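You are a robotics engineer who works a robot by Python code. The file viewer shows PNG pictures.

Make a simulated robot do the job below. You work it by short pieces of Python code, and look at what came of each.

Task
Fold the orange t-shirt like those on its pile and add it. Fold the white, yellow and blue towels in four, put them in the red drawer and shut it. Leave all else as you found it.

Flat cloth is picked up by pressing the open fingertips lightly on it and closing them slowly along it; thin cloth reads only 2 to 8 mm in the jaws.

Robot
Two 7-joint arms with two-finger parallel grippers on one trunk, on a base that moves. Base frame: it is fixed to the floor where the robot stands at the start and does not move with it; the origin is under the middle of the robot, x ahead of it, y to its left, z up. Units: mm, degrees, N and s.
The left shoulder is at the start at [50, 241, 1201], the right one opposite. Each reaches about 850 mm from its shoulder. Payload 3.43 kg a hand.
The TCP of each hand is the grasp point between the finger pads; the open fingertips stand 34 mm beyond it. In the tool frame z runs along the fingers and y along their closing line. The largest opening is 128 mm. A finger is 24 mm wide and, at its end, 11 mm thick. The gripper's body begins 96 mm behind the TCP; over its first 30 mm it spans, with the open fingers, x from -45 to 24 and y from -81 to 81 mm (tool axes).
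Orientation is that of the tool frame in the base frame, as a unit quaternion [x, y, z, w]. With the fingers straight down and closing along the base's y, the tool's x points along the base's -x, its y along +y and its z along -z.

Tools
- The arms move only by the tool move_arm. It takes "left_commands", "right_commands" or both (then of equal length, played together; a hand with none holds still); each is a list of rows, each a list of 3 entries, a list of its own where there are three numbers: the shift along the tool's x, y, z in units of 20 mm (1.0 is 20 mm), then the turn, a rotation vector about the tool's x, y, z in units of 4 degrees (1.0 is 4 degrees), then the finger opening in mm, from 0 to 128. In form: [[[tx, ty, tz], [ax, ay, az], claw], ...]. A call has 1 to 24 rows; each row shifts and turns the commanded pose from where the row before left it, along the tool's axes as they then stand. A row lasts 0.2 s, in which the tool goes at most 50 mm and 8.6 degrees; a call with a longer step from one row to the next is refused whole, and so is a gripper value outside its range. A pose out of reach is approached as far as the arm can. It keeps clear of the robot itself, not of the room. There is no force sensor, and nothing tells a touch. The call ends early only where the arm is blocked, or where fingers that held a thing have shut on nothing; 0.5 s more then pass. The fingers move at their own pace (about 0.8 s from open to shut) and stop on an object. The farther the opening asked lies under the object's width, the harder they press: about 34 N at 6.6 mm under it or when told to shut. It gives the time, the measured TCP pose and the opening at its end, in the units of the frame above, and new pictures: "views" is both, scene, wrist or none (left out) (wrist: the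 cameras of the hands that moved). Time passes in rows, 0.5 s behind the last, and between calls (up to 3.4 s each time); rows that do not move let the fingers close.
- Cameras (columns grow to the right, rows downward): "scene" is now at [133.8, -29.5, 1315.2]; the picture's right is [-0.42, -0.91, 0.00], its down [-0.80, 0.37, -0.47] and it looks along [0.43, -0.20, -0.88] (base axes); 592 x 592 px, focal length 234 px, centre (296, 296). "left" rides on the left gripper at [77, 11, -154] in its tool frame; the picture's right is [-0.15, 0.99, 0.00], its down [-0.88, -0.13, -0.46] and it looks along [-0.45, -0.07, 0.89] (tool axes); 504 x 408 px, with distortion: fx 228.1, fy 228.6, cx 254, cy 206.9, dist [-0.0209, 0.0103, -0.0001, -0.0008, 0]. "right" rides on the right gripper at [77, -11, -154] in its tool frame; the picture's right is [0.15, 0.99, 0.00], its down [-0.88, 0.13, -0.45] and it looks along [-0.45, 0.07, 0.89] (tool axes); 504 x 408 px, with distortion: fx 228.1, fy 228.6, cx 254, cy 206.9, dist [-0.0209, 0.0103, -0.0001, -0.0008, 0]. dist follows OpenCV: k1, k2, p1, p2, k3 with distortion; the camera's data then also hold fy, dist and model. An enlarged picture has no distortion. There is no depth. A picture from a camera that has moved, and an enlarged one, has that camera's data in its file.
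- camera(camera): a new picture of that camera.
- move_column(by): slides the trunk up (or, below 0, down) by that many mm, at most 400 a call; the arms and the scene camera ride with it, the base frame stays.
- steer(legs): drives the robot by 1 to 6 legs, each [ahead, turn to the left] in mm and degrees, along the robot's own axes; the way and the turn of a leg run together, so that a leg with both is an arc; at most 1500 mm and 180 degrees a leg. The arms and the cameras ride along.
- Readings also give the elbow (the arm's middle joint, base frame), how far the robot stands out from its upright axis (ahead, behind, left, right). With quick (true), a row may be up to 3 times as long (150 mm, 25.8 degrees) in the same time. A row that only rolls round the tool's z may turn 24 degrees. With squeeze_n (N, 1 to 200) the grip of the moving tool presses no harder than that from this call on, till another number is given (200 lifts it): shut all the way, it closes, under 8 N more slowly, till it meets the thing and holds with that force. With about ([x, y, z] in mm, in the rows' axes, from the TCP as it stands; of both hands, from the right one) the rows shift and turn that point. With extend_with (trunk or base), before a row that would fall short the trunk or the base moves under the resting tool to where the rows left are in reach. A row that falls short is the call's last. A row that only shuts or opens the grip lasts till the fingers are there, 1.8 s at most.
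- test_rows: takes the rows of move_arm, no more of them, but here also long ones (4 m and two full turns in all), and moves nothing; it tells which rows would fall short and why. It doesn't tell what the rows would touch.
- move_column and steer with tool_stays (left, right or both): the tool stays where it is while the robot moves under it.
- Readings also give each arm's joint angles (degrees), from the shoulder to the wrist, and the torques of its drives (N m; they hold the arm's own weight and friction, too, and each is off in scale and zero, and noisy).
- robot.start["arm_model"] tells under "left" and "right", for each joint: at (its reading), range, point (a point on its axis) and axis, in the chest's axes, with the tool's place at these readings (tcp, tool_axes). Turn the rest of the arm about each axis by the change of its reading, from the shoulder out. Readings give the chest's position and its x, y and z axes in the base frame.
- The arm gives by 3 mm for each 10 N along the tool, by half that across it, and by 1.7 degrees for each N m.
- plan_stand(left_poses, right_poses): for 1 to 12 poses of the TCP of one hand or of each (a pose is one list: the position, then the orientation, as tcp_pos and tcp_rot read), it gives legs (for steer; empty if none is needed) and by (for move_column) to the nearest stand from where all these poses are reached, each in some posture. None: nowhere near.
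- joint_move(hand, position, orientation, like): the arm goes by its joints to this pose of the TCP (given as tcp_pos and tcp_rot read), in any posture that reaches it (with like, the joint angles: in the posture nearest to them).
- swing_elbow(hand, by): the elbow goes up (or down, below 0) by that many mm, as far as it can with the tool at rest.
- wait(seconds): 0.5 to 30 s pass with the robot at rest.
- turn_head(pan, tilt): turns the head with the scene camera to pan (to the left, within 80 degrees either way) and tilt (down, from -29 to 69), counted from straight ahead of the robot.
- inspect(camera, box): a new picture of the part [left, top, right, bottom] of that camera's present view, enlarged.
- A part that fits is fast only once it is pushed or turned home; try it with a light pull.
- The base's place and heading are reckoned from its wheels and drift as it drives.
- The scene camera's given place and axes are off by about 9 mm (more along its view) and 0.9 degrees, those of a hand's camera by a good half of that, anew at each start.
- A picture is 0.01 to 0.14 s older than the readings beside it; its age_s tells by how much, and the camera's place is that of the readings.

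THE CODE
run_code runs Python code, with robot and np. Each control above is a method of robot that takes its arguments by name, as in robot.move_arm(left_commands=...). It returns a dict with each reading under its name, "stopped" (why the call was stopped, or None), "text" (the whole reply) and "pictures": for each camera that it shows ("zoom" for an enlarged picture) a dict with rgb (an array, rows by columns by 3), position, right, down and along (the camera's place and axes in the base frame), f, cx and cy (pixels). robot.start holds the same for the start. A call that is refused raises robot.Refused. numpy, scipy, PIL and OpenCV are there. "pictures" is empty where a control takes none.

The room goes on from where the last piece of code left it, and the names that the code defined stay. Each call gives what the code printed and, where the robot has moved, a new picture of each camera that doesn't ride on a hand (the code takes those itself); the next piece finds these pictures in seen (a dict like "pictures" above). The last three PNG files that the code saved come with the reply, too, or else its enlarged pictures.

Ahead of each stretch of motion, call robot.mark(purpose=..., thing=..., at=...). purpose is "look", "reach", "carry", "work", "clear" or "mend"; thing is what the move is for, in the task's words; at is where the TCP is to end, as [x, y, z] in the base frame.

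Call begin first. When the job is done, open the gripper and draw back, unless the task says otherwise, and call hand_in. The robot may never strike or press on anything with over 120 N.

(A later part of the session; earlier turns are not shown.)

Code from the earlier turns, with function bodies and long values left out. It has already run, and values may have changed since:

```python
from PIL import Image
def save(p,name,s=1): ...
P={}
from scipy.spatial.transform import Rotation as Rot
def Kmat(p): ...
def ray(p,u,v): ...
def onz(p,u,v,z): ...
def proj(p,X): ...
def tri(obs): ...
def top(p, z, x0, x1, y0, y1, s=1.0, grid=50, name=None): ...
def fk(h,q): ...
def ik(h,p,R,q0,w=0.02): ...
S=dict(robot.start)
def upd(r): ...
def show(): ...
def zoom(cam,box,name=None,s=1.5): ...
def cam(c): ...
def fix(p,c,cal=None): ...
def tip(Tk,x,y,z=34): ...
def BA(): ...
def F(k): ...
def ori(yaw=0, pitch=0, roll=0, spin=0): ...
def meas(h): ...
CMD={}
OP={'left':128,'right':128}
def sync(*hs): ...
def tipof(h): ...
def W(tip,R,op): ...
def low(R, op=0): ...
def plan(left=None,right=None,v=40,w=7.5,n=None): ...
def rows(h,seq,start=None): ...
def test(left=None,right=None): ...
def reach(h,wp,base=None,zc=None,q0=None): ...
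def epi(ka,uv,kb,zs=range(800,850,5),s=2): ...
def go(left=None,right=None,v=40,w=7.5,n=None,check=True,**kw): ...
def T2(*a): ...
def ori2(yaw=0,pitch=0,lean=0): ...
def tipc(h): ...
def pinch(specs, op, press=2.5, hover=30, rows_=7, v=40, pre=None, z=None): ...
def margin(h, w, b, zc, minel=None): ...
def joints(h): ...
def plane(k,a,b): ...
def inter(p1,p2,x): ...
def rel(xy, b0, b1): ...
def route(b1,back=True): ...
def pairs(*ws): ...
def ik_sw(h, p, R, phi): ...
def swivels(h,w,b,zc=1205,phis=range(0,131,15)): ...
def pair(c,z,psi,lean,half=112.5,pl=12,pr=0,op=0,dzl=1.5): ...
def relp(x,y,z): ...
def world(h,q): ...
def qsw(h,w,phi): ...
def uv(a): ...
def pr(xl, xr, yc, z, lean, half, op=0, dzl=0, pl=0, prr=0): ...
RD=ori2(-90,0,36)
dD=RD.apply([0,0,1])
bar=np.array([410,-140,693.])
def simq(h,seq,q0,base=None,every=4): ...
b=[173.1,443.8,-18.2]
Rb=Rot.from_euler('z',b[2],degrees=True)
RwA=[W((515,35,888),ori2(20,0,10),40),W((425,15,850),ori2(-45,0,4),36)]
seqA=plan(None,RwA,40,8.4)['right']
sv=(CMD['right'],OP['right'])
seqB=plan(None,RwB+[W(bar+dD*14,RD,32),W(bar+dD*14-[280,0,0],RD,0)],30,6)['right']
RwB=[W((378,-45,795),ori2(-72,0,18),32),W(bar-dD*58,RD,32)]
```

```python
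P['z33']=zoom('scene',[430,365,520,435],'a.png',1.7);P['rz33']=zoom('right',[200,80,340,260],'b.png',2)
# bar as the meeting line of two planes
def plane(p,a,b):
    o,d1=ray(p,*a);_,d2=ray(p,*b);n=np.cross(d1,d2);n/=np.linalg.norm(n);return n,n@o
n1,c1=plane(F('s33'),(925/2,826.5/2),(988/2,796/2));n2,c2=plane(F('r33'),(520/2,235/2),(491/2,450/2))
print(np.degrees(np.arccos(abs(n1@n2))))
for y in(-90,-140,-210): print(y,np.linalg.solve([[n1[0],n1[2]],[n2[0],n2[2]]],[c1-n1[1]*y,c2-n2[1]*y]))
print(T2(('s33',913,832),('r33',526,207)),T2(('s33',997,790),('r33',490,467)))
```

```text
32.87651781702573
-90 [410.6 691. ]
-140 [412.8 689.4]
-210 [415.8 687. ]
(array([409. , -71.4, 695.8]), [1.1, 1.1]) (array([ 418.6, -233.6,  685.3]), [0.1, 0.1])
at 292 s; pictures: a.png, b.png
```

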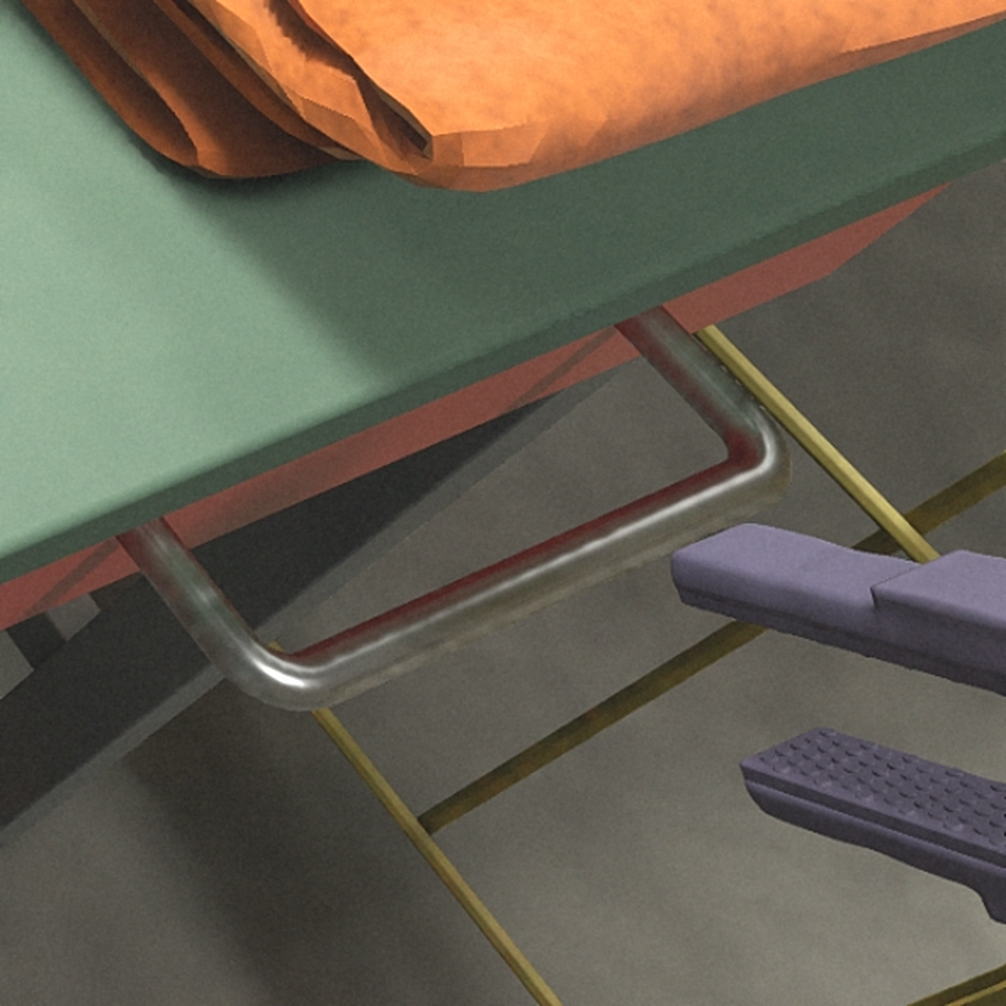

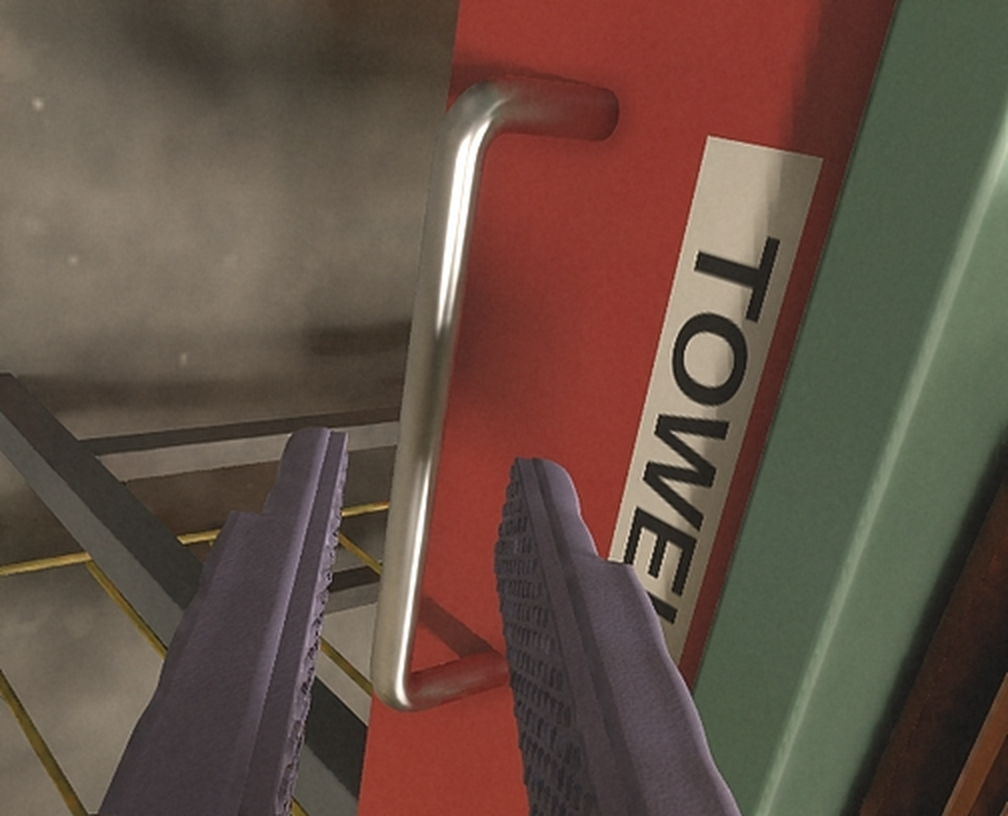

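```python
e1=onz(F('s33'),100/2,1126/2,799.5);e2=onz(F('s33'),1000/2,750/2,799.5);print(e1,e2)
ang=np.degrees(np.arctan2(e2[0]-e1[0],e1[1]-e2[1]));print('table normal yaw',ang)
ang=0.8;ax=np.array([*uv(ang),0])
bar=np.array([412.3,-143,690.]);RD=ori2(-90+ang,0,36);dD=RD.apply([0,0,1]);G=bar+dD*15
go(None,[W(bar-dD*20,RD,32),W(G,RD,32)],v=[20,12])
go(None,[W(G,RD,0)],n=[3])
P['r34']=cam('right');zoom('right',[200,110,340,260],'b.png',2);
```

```text
[421.4 756.  799.5] [ 439.6 -173.1  799.5]
table normal yaw 1.1202458990084037
right tip [ 421.5 -141.7  677.5] err [ 0.5  1.  -0.4] ang 0.3 open 31.7 elb [44.0, 53.0, 947.0] q [-15.2, 31.8, 22.4, 85.2, 62.3, -57.9, 39.6]
right tip [ 422.4 -141.8  678.3] err [1.3 1.  0.4] ang 0.5 open 11.5 elb [44.0, 53.0, 947.0] q [-15.2, 31.9, 22.3, 85.4, 62.1, -57.8, 39.5]
at 295 s; pictures: scene, b.png
```

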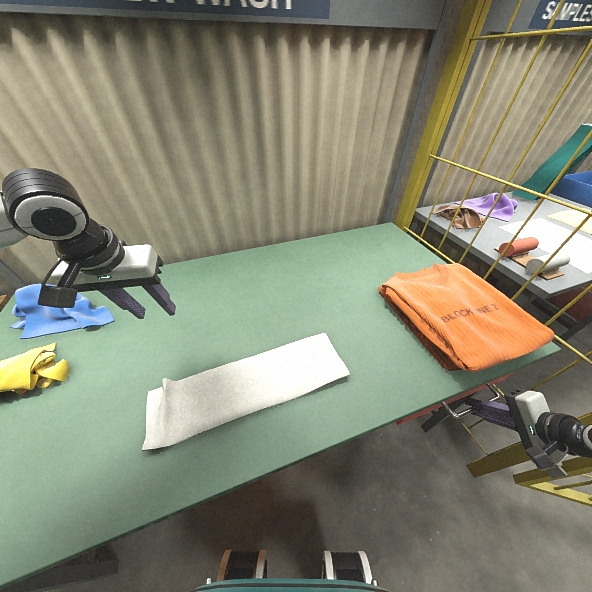

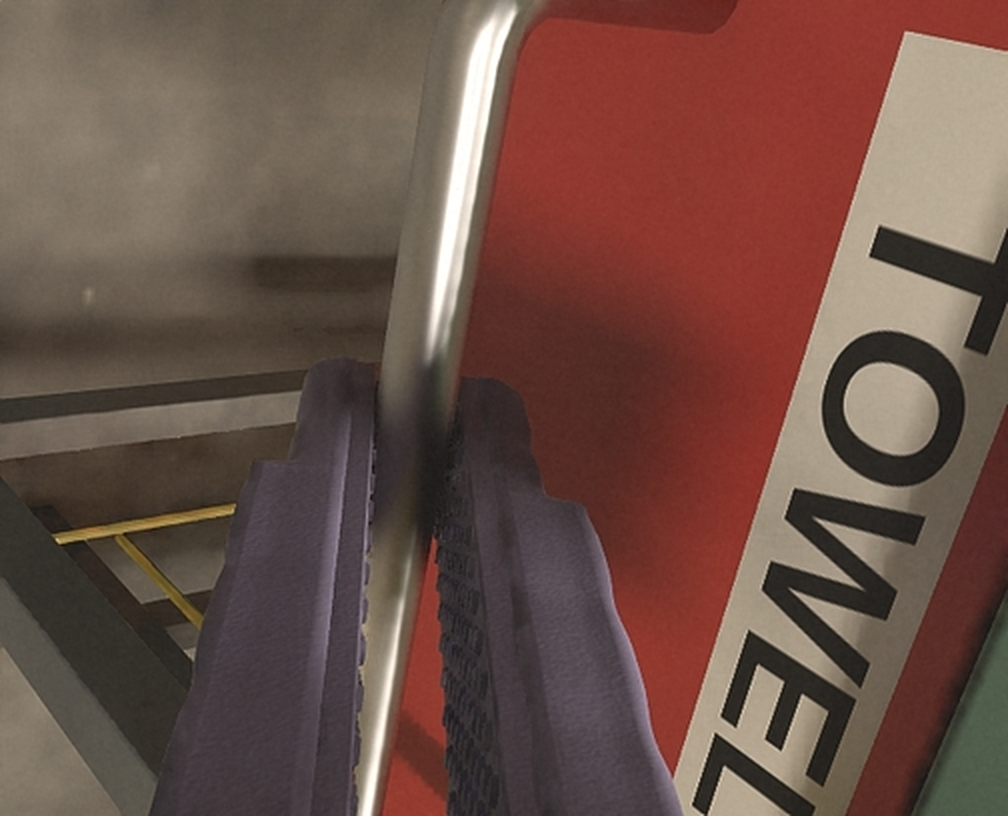

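```python
ax=np.array([*uv(1.1),0]);G=G+[0.5,0,0.3]
robot.mark(purpose='work',thing='red drawer, pull open',at=[float(a) for a in W(G-ax*220,RD,0)[0]])
go(None,[W(G-ax*16,RD,0)],v=6)
e=meas('right')[0]-CMD['right'][0]
if np.linalg.norm(e)<7 and S['right_opening']>8:
    go(None,[W(G-ax*45,RD,0),W(G-ax*190,RD,0),W(G-ax*220,RD,0)],v=[15,25,10])
P['s35']=cam('scene');P['r35']=cam('right')
save(P['s35'],'a.png',2);save(P['r35'],'b.png',2)
```

```text
right tip [ 407.6 -142.1  678.3] err [2.  1.  0.1] ang 0.6 open 11.5 elb [33.0, 57.0, 950.0] q [-17.7, 31.8, 24.1, 86.4, 63.7, -57.7, 37.9]
right tip [ 203.2 -146.7  678.5] err [1.3 0.3 0.2] ang 0.7 open 11.5 elb [-67.0, 113.0, 992.0] q [-42.5, 25.9, 46.9, 85.5, 85.4, -62.5, 9.9]
at 298 s; pictures: scene, a.png, b.png
```

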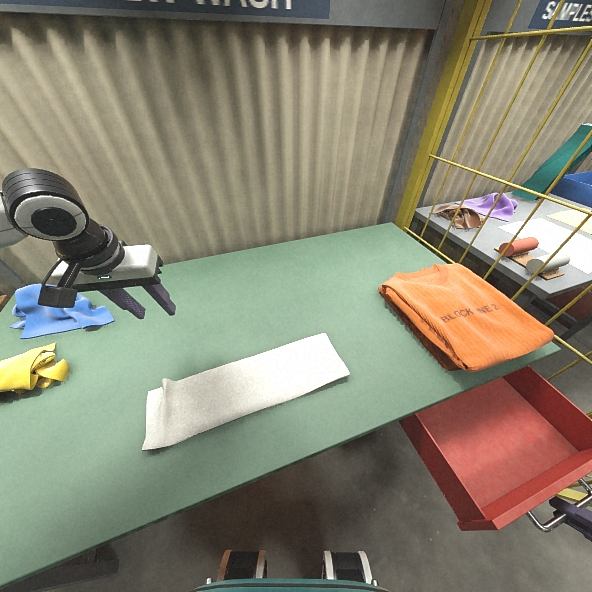

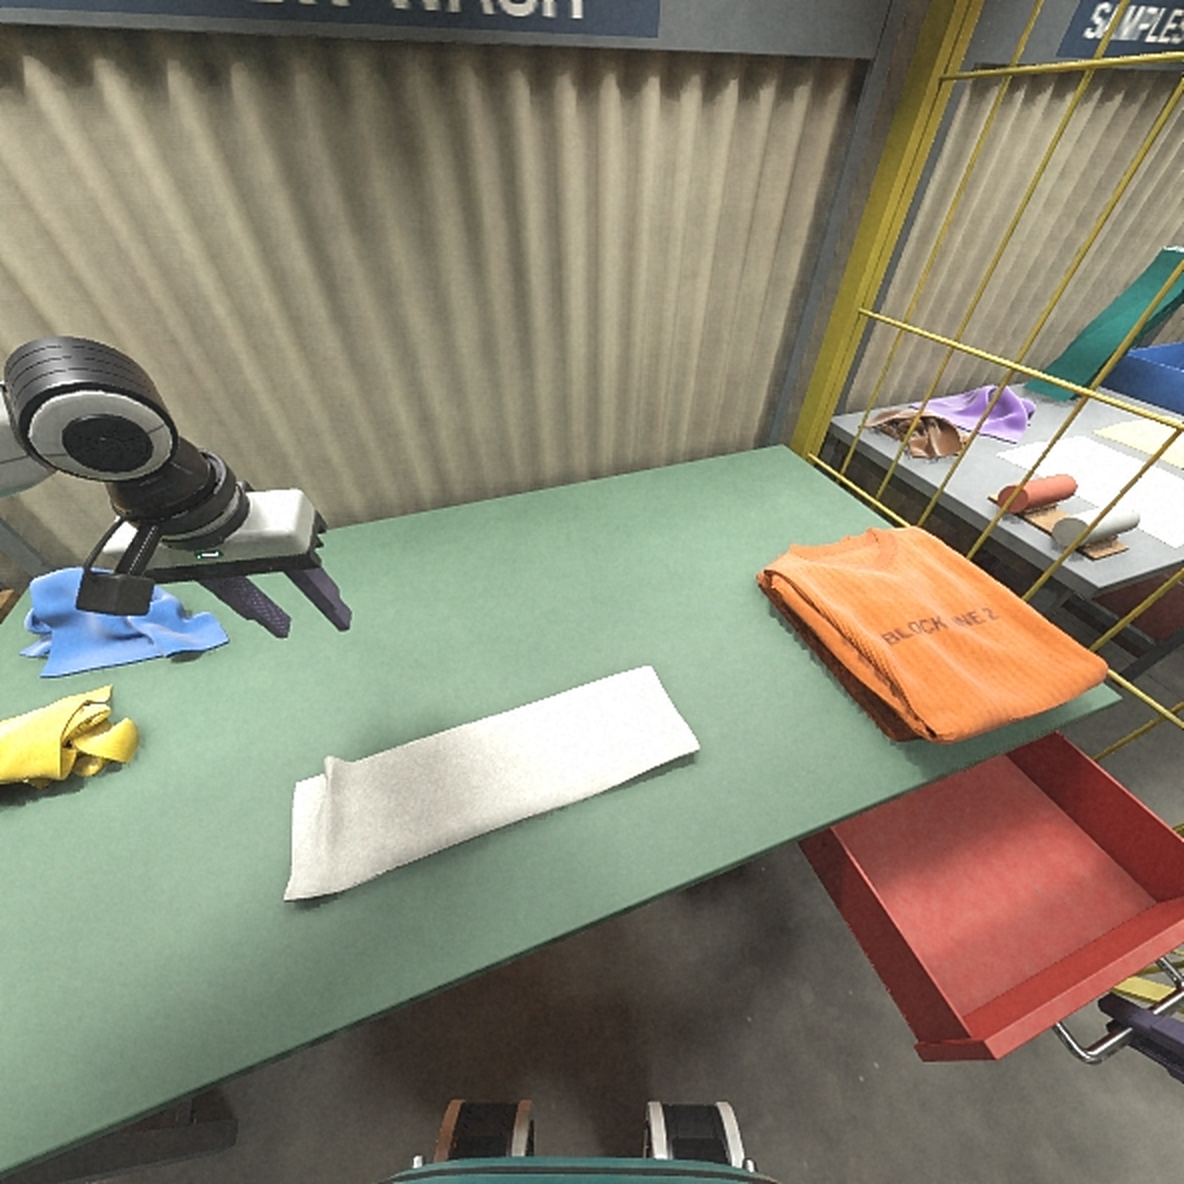

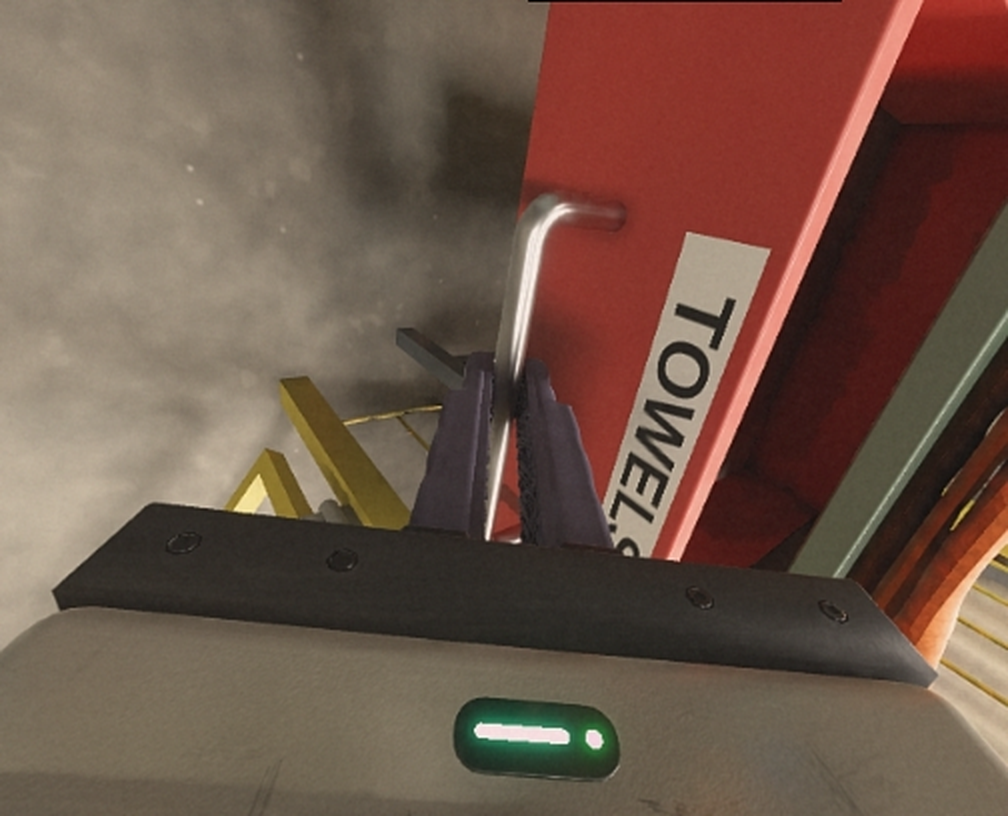

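```python
P['z35']=zoom('scene',[392,350,592,550],'a.png',1.7);P['rz35']=zoom('right',[330,0,504,300],'b.png',2)
def onpl(p,u,v,axis,val):
    o,d=ray(p,u,v);return o+d*(val-o[axis])/d[axis]
xf=448+2-220
print('front top left',onpl(F('s35'),998/2,1060/2,0,xf),'bottom left',onpl(F('s35'),920/2,1060/2,0,xf))
for z in(745,755,765):
    print(z,'left rim',np.round(onz(F('s35'),833/2,829/2,z)),np.round(onz(F('s35'),972/2,1036/2,z)),'right rim',np.round(onz(F('s35'),1058/2,733/2,z)),np.round(onz(F('s35'),1183/2,840/2,z)))
for z in(625,635,645): print(z,'floor corner',np.round(onz(F('s35'),1157/2,903/2,z)),np.round(onz(F('s35'),1005/2,757/2,z)))
```

```text
front top left [230.   51.1 766.2] bottom left [230.   45.4 617.2]
745 left rim [436.  51. 745.] [246.  47. 745.] right rim [ 444. -328.  745.] [ 298. -332.  745.]
755 left rim [435.  56. 755.] [247.  53. 755.] right rim [ 443. -316.  755.] [ 299. -320.  755.]
765 left rim [433.  62. 765.] [248.  59. 765.] right rim [ 441. -304.  765.] [ 299. -308.  765.]
625 floor corner [ 251. -356.  625.] [ 463. -350.  625.]
635 floor corner [ 252. -346.  635.] [ 461. -339.  635.]
645 floor corner [ 253. -335.  645.] [ 459. -329.  645.]
at 298 s; pictures: a.png, b.png
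```

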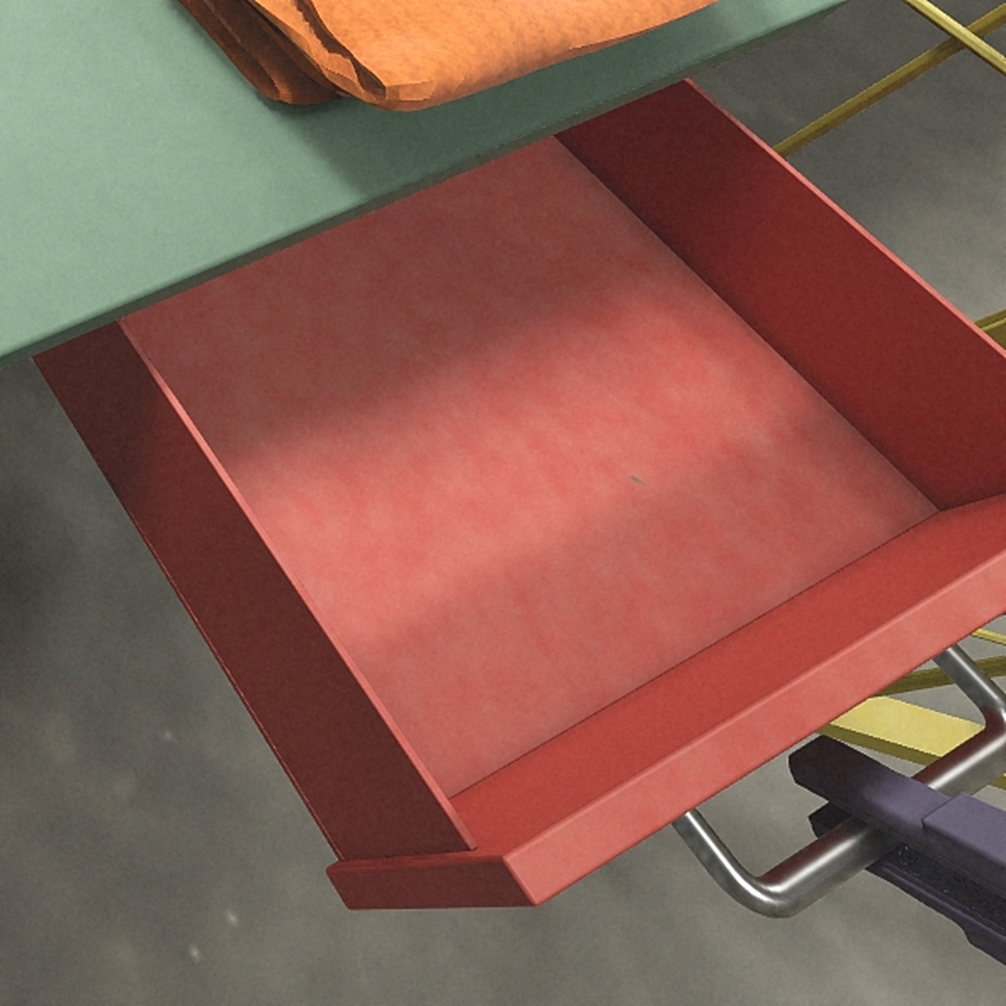

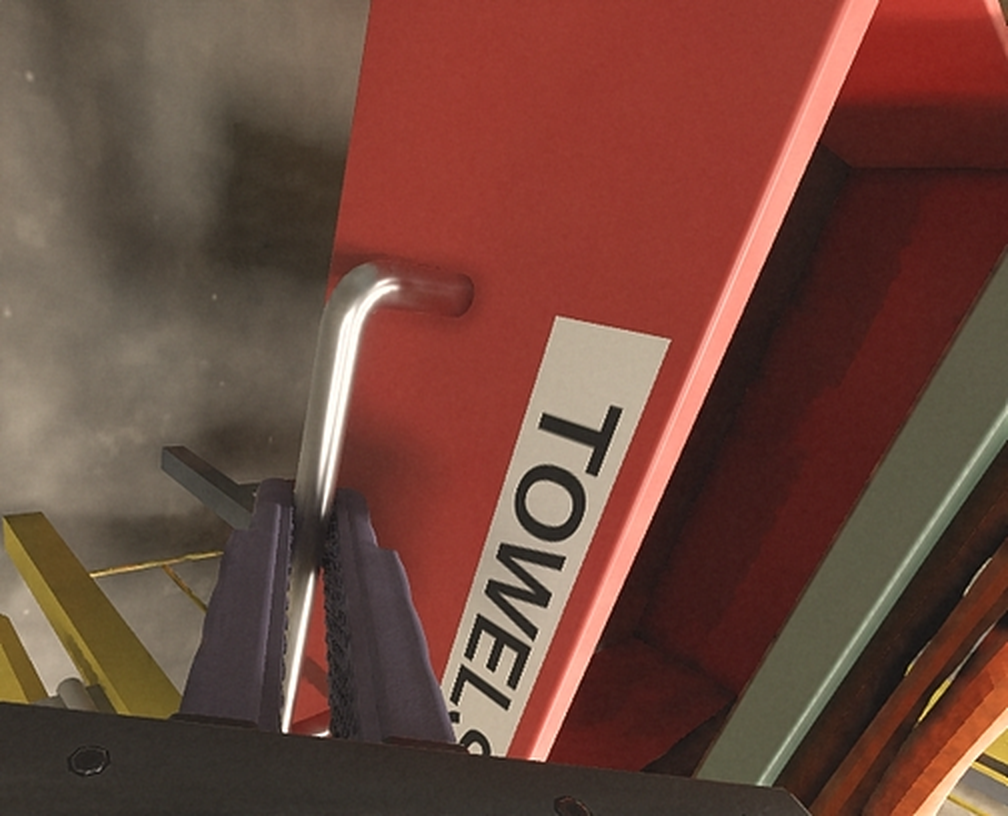

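```python
p=F('rz35');print(P['rz35']['rgb'].shape)
print('back left corner',onz(p,848/2,168/2,636),'back right',onz(p,637/2,637/2,636))
im=P['rz35']['rgb'].astype(float);im=np.clip((im/255)**0.5*330-30,0,255).astype(np.uint8)
Image.fromarray(im).resize((1008,816),Image.LANCZOS).save('a.png')
```

```text
(408, 504, 3)
back left corner [650.2  43.1 636. ] back right [ 679.  -346.2  636. ]
at 298 s; pictures: a.png
```

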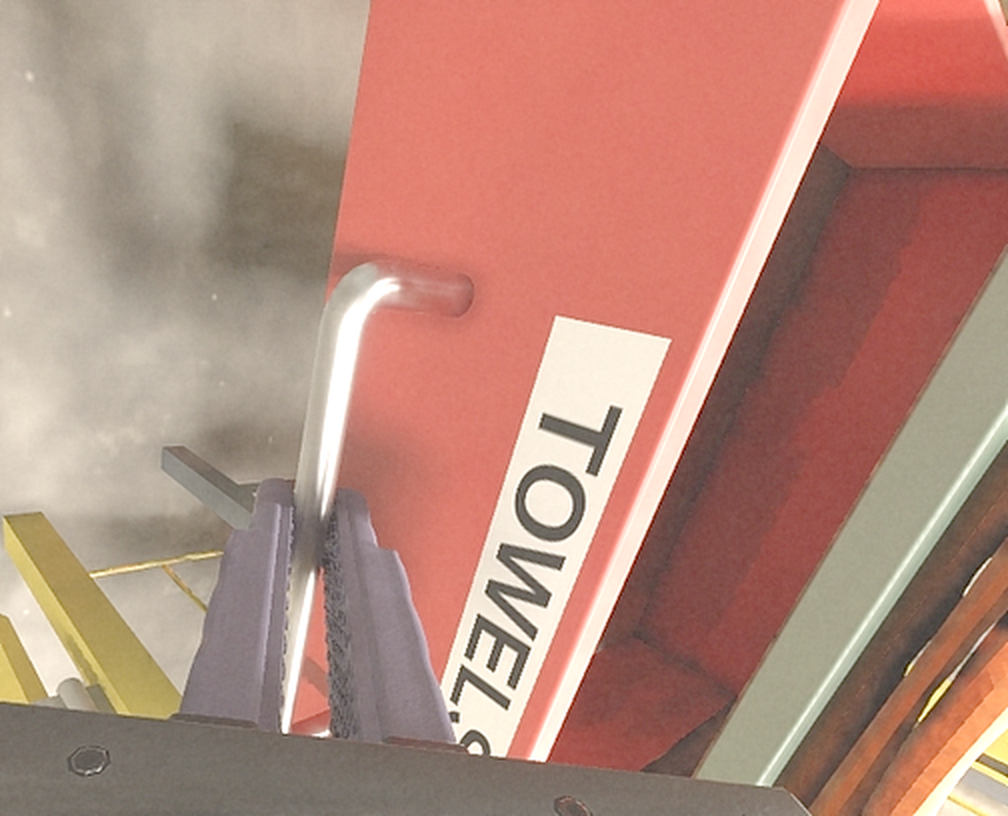

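```python
robot.mark(purpose='work',thing='red drawer, pull open',at=[float(a) for a in W(G-ax*305,RD,0)[0]])
go(None,[W(G-ax*268,RD,0),W(G-ax*287,RD,0)],v=[14,7])
e=meas('right')[0]-CMD['right'][0];PULL=287
if np.linalg.norm(e)<3.5:
    go(None,[W(G-ax*305,RD,0)],v=6);PULL=305
print(PULL)
```

```text
right tip [ 136.1 -148.3  678.5] err [ 1.2 -0.   0.2] ang 0.7 open 11.5 elb [-82.0, 123.0, 1004.0] q [-46.5, 24.5, 52.9, 79.5, 91.1, -66.7, -0.6]
right tip [ 118.3 -148.7  678.5] err [ 1.4 -0.1  0.2] ang 0.7 open 11.5 elb [-85.0, 124.0, 1007.0] q [-47.3, 24.4, 54.3, 77.3, 92.5, -67.9, -3.4]
305
at 301 s; pictures: scene
```

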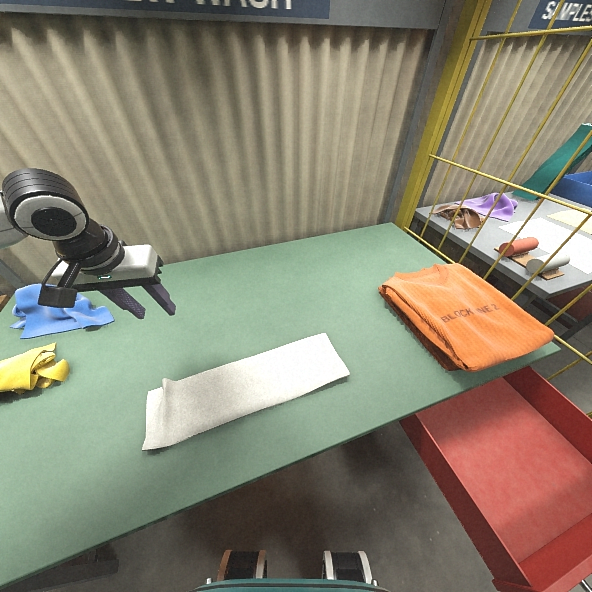

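```python
P['z36']=zoom('scene',[125,280,365,470]);top(F('z36'),806,490,740,140,680,2,50,'a.png')
G1=G-ax*305
RwC=[W(G1-dD*45,RD,32),W((85,-140,805),ori2(-84,0,32),36),W((290,-70,850),ori2(-55,10,18),46),W((480,50,900),ori2(-15,12,0),54)]
seq=plan(None,RwC,40,8)['right'];simq('right',seq,S['right_joint angles'],every=2)
print(robot.test_rows(right_commands=rows('right',seq))['text'])
```

```text
1 [  90. -149.  715.] e0 [-53.  24.  60.  81.  95. -72.  -2.] m13 j1 [-102.  133. 1026.]
3 [  87. -143.  775.] e0 [-60.  24.  66.  91.  96. -76.   4.] m6 j1 [-122.  135. 1058.]
5 [ 119. -128.  812.] e0 [-64.  25.  68. 103.  94. -77.  11.] m2 j1 [-130.  132. 1074.]
7 [ 188. -105.  828.] e0 [-63.  29.  64. 117.  85. -76.  21.] m3 j1 [-124.  110. 1075.]
9 [256. -82. 842.] e0 [-60.  39.  58. 126.  77. -76.  32.] m6 j1 [-104.   61. 1078.]
11 [322. -50. 858.] e0 [-55.  54.  49. 132.  71. -77.  43.] m11 j1 [ -61.   -6. 1093.]
13 [385. -10. 875.] e0 [-50.  78.  39. 134.  71. -72.  54.] m10 j4 [  21.  -82. 1157.]
15 [448.  30. 892.] e0 [-56. 107.  41. 130.  78. -63.  61.] m10 j1 [ 144. -108. 1249.]
16 [480.  50. 900.] e0 [-58. 118.  45. 126.  81. -62.  60.] m7 j1 [ 199.  -99. 1275.]
every row is in reach
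at 301 s; pictures: scene, a.png
```

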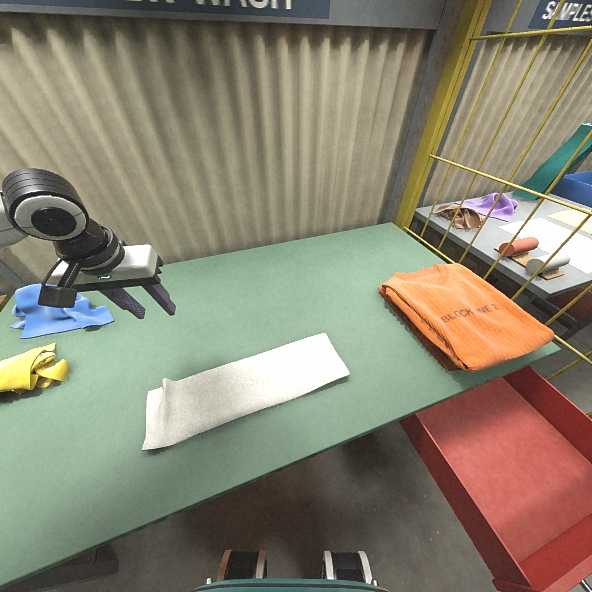

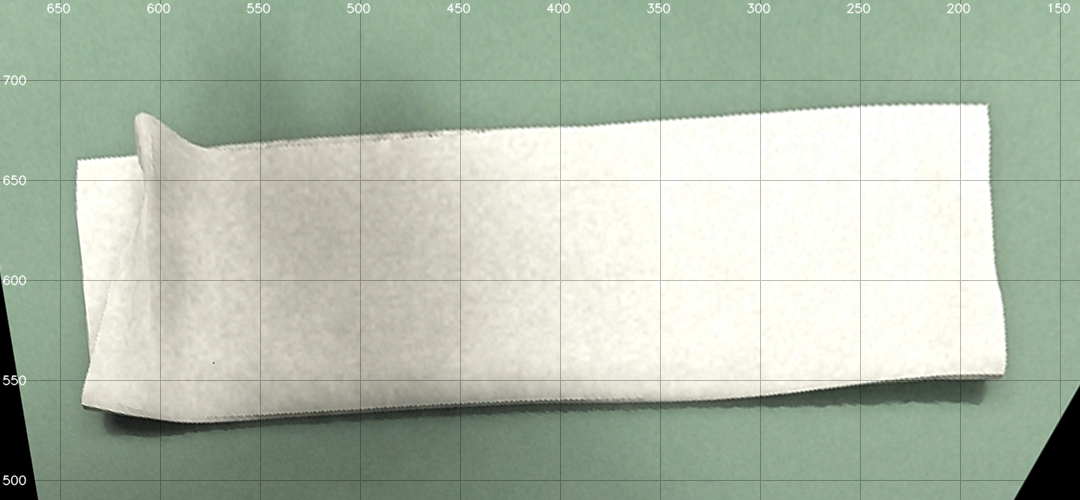

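```python
for nm,RwC in[('a',[W(G1-dD*45,RD,32),W((100,-160,795),ori2(-80,0,22),36),W((250,-160,800),ori2(-45,0,0),46),W((380,-60,840),ori2(-15,0,-5),50),W((500,60,880),ori2(0,0,-5),54)]),
           ('b',[W(G1-dD*45,RD,32),W((100,-160,795),ori2(-80,0,18),36),W((240,-170,795),ori2(-50,-8,-5),46),W((370,-100,815),ori2(-20,-8,-5),50),W((470,20,860),ori2(-5,-8,0),54)])]:
    print(nm);seq=plan(None,RwC,40,8)['right'];simq('right',seq,S['right_joint angles'],every=2)
```

```text
a
1 [  90. -149.  715.] e0 [-53.  24.  60.  81.  95. -72.  -2.] m13 j1 [-102.  133. 1026.]
3 [  97. -156.  768.] e0 [-60.  29.  63.  93.  90. -75.  10.] m6 j1 [-118.  110. 1063.]
5 [ 125. -160.  796.] e0 [-61.  36.  64. 101.  83. -80.  17.] m4 j1 [-112.   77. 1079.]
7 [ 175. -160.  798.] e0 [-58.  45.  57. 105.  76. -82.  21.] m7 j1 [ -89.   33. 1084.]
9 [ 225. -160.  799.] e0 [-53.  57.  47. 107.  72. -83.  24.] m12 j1 [ -50.  -19. 1098.]
11 [ 276. -140.  808.] e0 [-47.  68.  36. 110.  70. -84.  28.] m18 j1 [  -9.  -57. 1119.]
13 [ 328. -100.  824.] e0 [-45.  83.  27. 116.  75. -77.  33.] m21 j1 [  43.  -93. 1170.]
15 [380. -60. 840.] e0 [-52. 104.  29. 118.  82. -67.  36.] m13 j1 [ 125. -109. 1239.]
17 [428. -12. 856.] e0 [-58. 117.  36. 117.  87. -64.  40.] m7 j1 [ 193. -101. 1269.]
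19 [476.  36. 872.] e0 [-64. 128.  45. 114.  91. -66.  41.] m1 j1 [ 251.  -83. 1278.]
20 [500.  60. 880.] e0 [-66. 134.  49. 111.  94. -66.  41.] m0 j1 [ 279.  -70. 1282.]
b
1 [  90. -149.  715.] e0 [-53.  24.  60.  81.  95. -72.  -2.] m13 j1 [-102.  133. 1026.]
3 [  97. -156.  768.] e0 [-60.  29.  63.  95.  87. -76.  13.] m5 j1 [-118.  109. 1065.]
5 [ 128. -162.  795.] e0 [-63.  40.  62. 102.  80. -80.  23.] m2 j1 [-109.   58. 1092.]
7 [ 184. -166.  795.] e0 [-58.  55.  52. 103.  75. -84.  29.] m7 j1 [ -63.  -11. 1106.]
9 [ 240. -170.  795.] e0 [-54.  78.  36.  98.  80. -81.  33.] m11 j1 [  17.  -80. 1157.]
11 [ 305. -135.  805.] e0 [-57.  94.  31. 102.  86. -73.  33.] m8 j1 [  82. -105. 1204.]
13 [ 370. -100.  815.] e0 [-65. 108.  36. 103.  91. -69.  29.] m0 j1 [ 155. -110. 1234.]
15 [410. -52. 833.] e0 [-66. 117.  39. 104.  96. -68.  30.] m0 j1 [ 196. -104. 1250.]
17 [450.  -4. 851.] e0 [-66. 126.  41. 104. 102. -67.  30.] m0 j1 [ 242.  -89. 1268.]
18 [470.  20. 860.] e0 [-66. 131.  43. 103. 105. -66.  29.] m0 j1 [ 264.  -78. 1277.]
at 301 s; pictures: none, as the robot has not moved
```

```python
def q_at(h,w,ph):
    bb=[S['chest position'][0],S['chest position'][1],S['robot x, y, heading'][2]];Rb=Rot.from_euler('z',bb[2],degrees=True)
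    s=ik_sw(h,Rb.inv().apply(w[0]-[bb[0],bb[1],S['chest position'][2]]),(Rb.inv()*w[1]).as_matrix(),ph);return s[0],Rb.apply(s[1])+[bb[0],bb[1],S['chest position'][2]]
def plan_from(h,w0,ws,v=40,w=8):
    sv=(CMD[h],OP[h]);CMD[h]=w0[:2];OP[h]=w0[2]
    try: return plan(**{h:ws},v=v,w=w)[h]
    finally: CMD[h],OP[h]=sv
RwC=[W(G1-dD*45,RD,32),W((100,-155,795),ori2(-82,0,28),36),W((330,-130,795),ori2(-45,5,14),46)]
seq=plan(None,RwC,40,8)['right'];simq('right',seq,S['right_joint angles'],every=3)
swivels('right',RwC[-1],b,1202,(20,30,45,60))
RwD=[W((410,-20,850),ori2(-15,12,4),50),W((520,150,870),ori2(0,8,-4),54),W((605,400,830),ori2(3,0,-9),54)]
for ph in(30,42):
    q,e=q_at('right',RwC[-1],ph);print(ph,np.round(e));simq('right',plan_from('right',RwC[-1],RwD),q,every=2)
```

```text
2 [  93. -151.  741.] e0 [-56.  25.  61.  86.  94. -73.   2.] m9 j1 [-111.  126. 1043.]
5 [ 138. -151.  795.] e0 [-62.  33.  63.  99.  90. -76.  13.] m4 j1 [-117.   90. 1077.]
8 [ 253. -138.  795.] e0 [-53.  49.  49. 106.  80. -76.  21.] m13 j1 [ -69.   14. 1075.]
10 [ 330. -130.  795.] e0 [-40.  64.  32. 104.  79. -73.  25.] m25 j1 [  -9.  -48. 1095.]
   20 [  -1   25   43  104   38 -115    0] margin 0 (j6) elb [110.  61. 926.]
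   30 [  -7   31   39  104   46 -110    7] margin 5 (j6) elb [ 77.  44. 942.]
   45 [ -15   40   35  104   57 -100   14] margin 14 (j6) elb [ 37.  16. 976.]
   60 [-25  50  32 104  67 -90  20] margin 25 (j6) elb [   8.  -12. 1020.]
30 [ 77.  44. 942.]
1 [370. -75. 822.] e0 [  -5.   30.   30.  117.   44. -113.    6.] m2 j6 [ 88.  46. 938.]
3 [410. -20. 850.] e0 [  -0.   32.   16.  125.   44. -115.    7.] m0 j6 [109.  31. 944.]
5 [447.  37. 857.] e0 [   9.   36.   -3.  127.   44. -115.   19.] m0 j6 [145.   7. 958.]
7 [483.  93. 863.] e0 [  24.   37.  -25.  125.   45. -115.   31.] m0 j6 [205.  -9. 980.]
9 [520. 150. 870.] e0 [  40.   32.  -44.  119.   47. -115.   38.] m0 j6 [ 274.   -2. 1003.]
11 [544. 221. 859.] e0 [  48.   20.  -56.  110.   46. -115.   47.] m0 j6 [ 331.   40. 1011.]
13 [569. 293. 847.] e0 [  51.    7.  -63.   97.   44. -115.   50.] m0 j6 [ 375.  102. 1017.]
15 [593. 364. 836.] e0 [  55.   -7.  -67.   79.   43. -112.   50.] m3 j6 [ 405.  173. 1034.]
16 [605. 400. 830.] e0 [  57.  -15.  -68.   68.   42. -109.   49.] m6 j6 [ 414.  213. 1048.]
42 [ 44.  22. 968.]
1 [370. -75. 822.] e0 [ -11.   39.   26.  117.   53. -105.   13.] m10 j6 [ 56.  16. 968.]
3 [410. -20. 850.] e0 [  -3.   41.   13.  125.   51. -108.   14.] m6 j6 [ 87.  -0. 971.]
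5 [447.  37. 857.] e0 [   9.   37.   -4.  127.   44. -114.   20.] m0 j6 [144.   3. 961.]
7 [483.  93. 863.] e0 [  24.   37.  -25.  125.   45. -115.   31.] m0 j6 [205.  -9. 980.]
9 [520. 150. 870.] e0 [  40.   32.  -44.  119.   47. -115.   38.] m0 j6 [ 274.   -2. 1003.]
11 [544. 221. 859.] e0 [  48.   20.  -56.  110.   46. -115.   47.] m0 j6 [ 331.   40. 1011.]
13 [569. 293. 847.] e0 [  52.    7.  -63.   97.   44. -115.   50.] m0 j6 [ 375.  102. 1017.]
15 [593. 364. 836.] e0 [  55.   -7.  -67.   79.   43. -111.   50.] m3 j6 [ 406.  172. 1035.]
16 [605. 400. 830.] e0 [  57.  -15.  -69.   68.   42. -109.   49.] m6 j6 [ 415.  212. 1049.]
at 301 s; pictures: none, as the robot has not moved
```

```python
robot.mark(purpose='clear',thing='red drawer handle',at=[float(a) for a in RwC[-1][0]])
go(None,[W(G1,RD,32)],n=[2])
RLs=ori2(2.6,0,-6.5)
Lw=[W((715,575,945),ori2(-5,12,-1),52),W((680,590,910),ori2(-2,8,-3),56),W((598,614,842),RLs,60)]
go(Lw,RwC,v=[25,35,40],w=8)
r=upd(robot.swing_elbow(hand='right',by=float(970-S['right_elbow'][2])));sync('right');show()
P['l37']=cam('left');P['r37']=cam('right');save(P['l37'],'a.png',2);save(P['r37'],'b.png',2)
top(F('l37'),806,490,700,500,680,4,25,'c.png');
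```

```text
right tip [ 117.3 -147.9  677.8] err [ 0.5  0.9 -0.5] ang 0.3 open 31.7 elb [-86.0, 126.0, 1007.0] q [-47.4, 24.0, 54.3, 77.6, 92.3, -67.7, -3.1]
left tip [597.6 614.2 842.2] err [-0.5  0.2  0.2] ang 0.4 open 59.0 elb [475.0, 910.0, 1185.0] q [81.1, 76.4, -99.7, 125.9, 79.2, -70.4, 71.3]
right tip [ 330.  -129.2  795. ] err [0.1 0.8 0. ] ang 0.2 open 45.7 elb [1.0, -21.0, 1037.0] q [-27.5, 53.1, 30.7, 104.4, 69.4, -86.0, 21.6]
t 306.1 base [174.9, 444.5, -18.2] chest [173.0, 443.3, 1201.6] out [390.0, 280.0, 600.0, 590.0]
left [597.7, 617.8, 876.1] [-0.02, 0.998, -0.056, 0.003] 59.0 q [81.2, 76.4, -99.6, 125.9, 79.3, -70.5, 71.2] elb [476.0, 910.0, 1184.0]
right [322.2, -132.9, 827.9] [0.382, 0.915, 0.097, 0.087] 45.7 q [-14.6, 39.0, 35.1, 104.5, 56.2, -101.3, 13.7] elb [39.0, 19.0, 971.0]
at 306 s; pictures: scene, a.png, b.png, c.png
```

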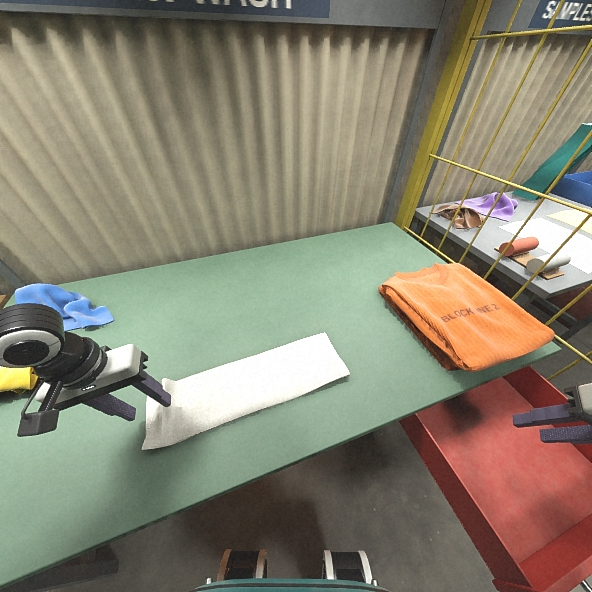

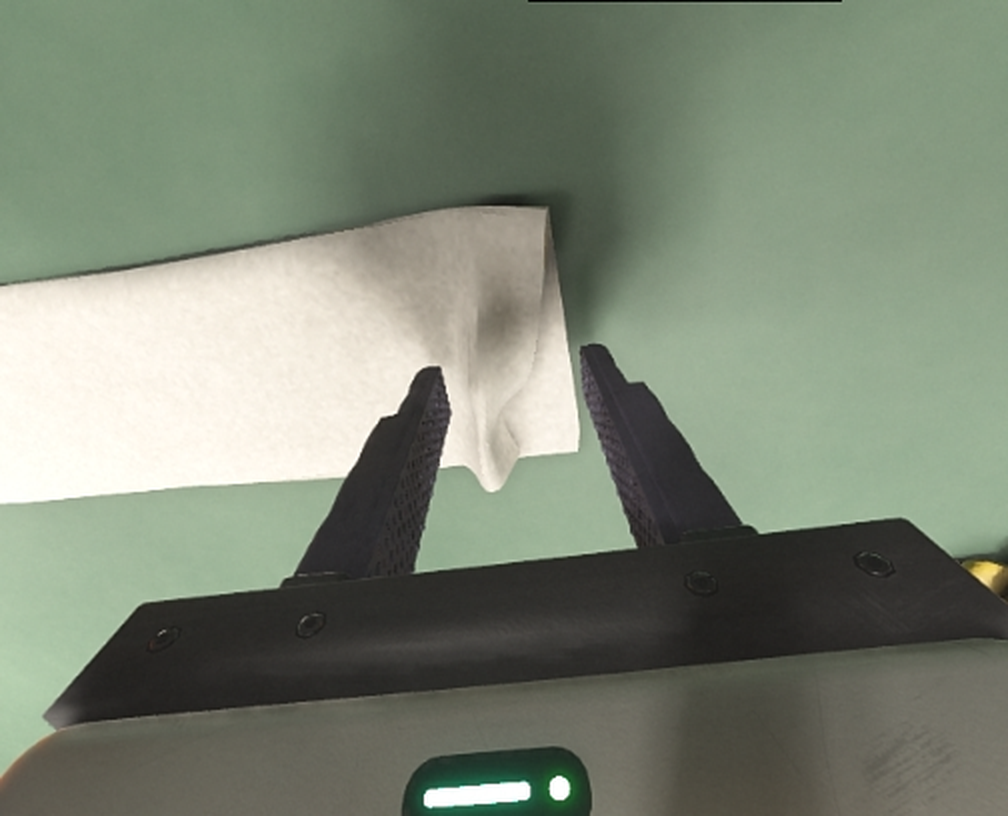

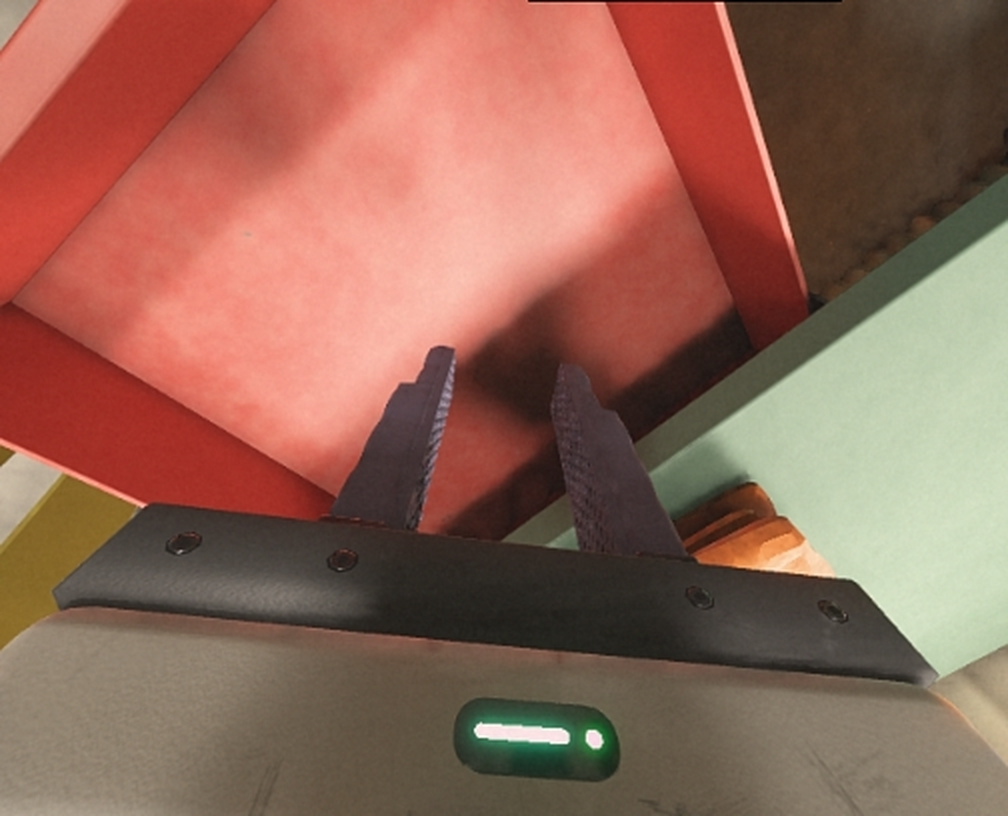

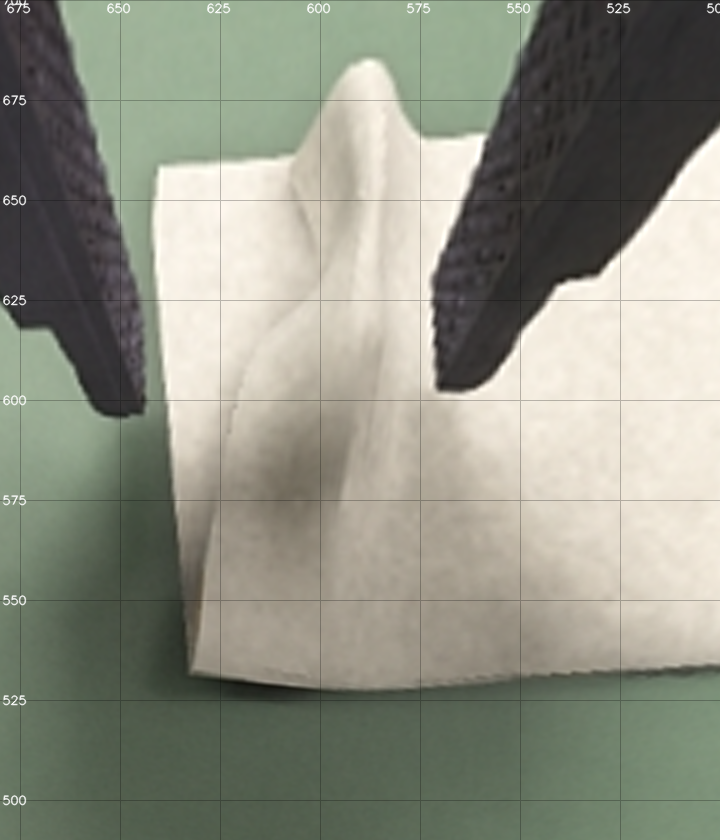

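```python
def scoop(h,c,yaw,sgn,op,zmid,l0=6.5,l1=13,end=12,pitch=0,rows_=9):
    # sgn=-1: inboard lies to the right of yaw; c: tips' middle
    inb=np.array([*uv(yaw+90*sgn),0]);c=np.array([*c,zmid],float)
    R0_,R1_=ori2(yaw,pitch,sgn*l0),ori2(yaw,pitch,sgn*l1)
    A=[W(c+[0,0,10],R0_,op),W(c,R0_,op)]
    B=[W(c+inb*1,R0_,op-6),W(c+inb*((op-end)/2-2),R1_,end-4),W(c+inb*(op-end)/2,R1_,0)]
    return A,B,[18,5],[1,rows_,3]
A,B,vs,ns=scoop('left',(598,610),2.6,-1,62,801.3)
robot.mark(purpose='reach',thing='white towel, end of both layers',at=[float(a) for a in A[-1][0]])
go(A,v=vs);go(B,n=ns)
t=tipc('left');RLs=CMD['left'][1]
robot.mark(purpose='work',thing='white towel, second fold',at=[615,250,865])
go([W(t+[1,-22,45],ori2(2.6,0,-8),0)],v=18)
P['l38']=cam('left');save(P['l38'],'a.png',2);P['z38']=zoom('scene',[110,330,260,480],'b.png',1.7)
```

```text
left tip [598.  609.6 804.6] err [-0.1 -0.5  3.3] ang 0.5 open 61.9 elb [486.0, 901.1, 1172.0] q [76.4, 73.3, -101.7, 122.9, 74.2, -65.7, 72.8]
left tip [600.1 584.2 805.9] err [ 0.8 -0.6  4.6] ang 0.7 open 8.6 elb [481.0, 905.0, 1171.0] q [74.5, 74.5, -100.5, 122.4, 76.8, -58.3, 69.8]
left tip [600.4 562.8 847.2] err [ 0.3 -0.3  0.9] ang 0.1 open 7.6 elb [511.0, 880.0, 1180.0] q [82.8, 67.9, -99.8, 124.5, 79.9, -70.4, 78.5]
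at 311 s; pictures: scene, a.png, b.png
```

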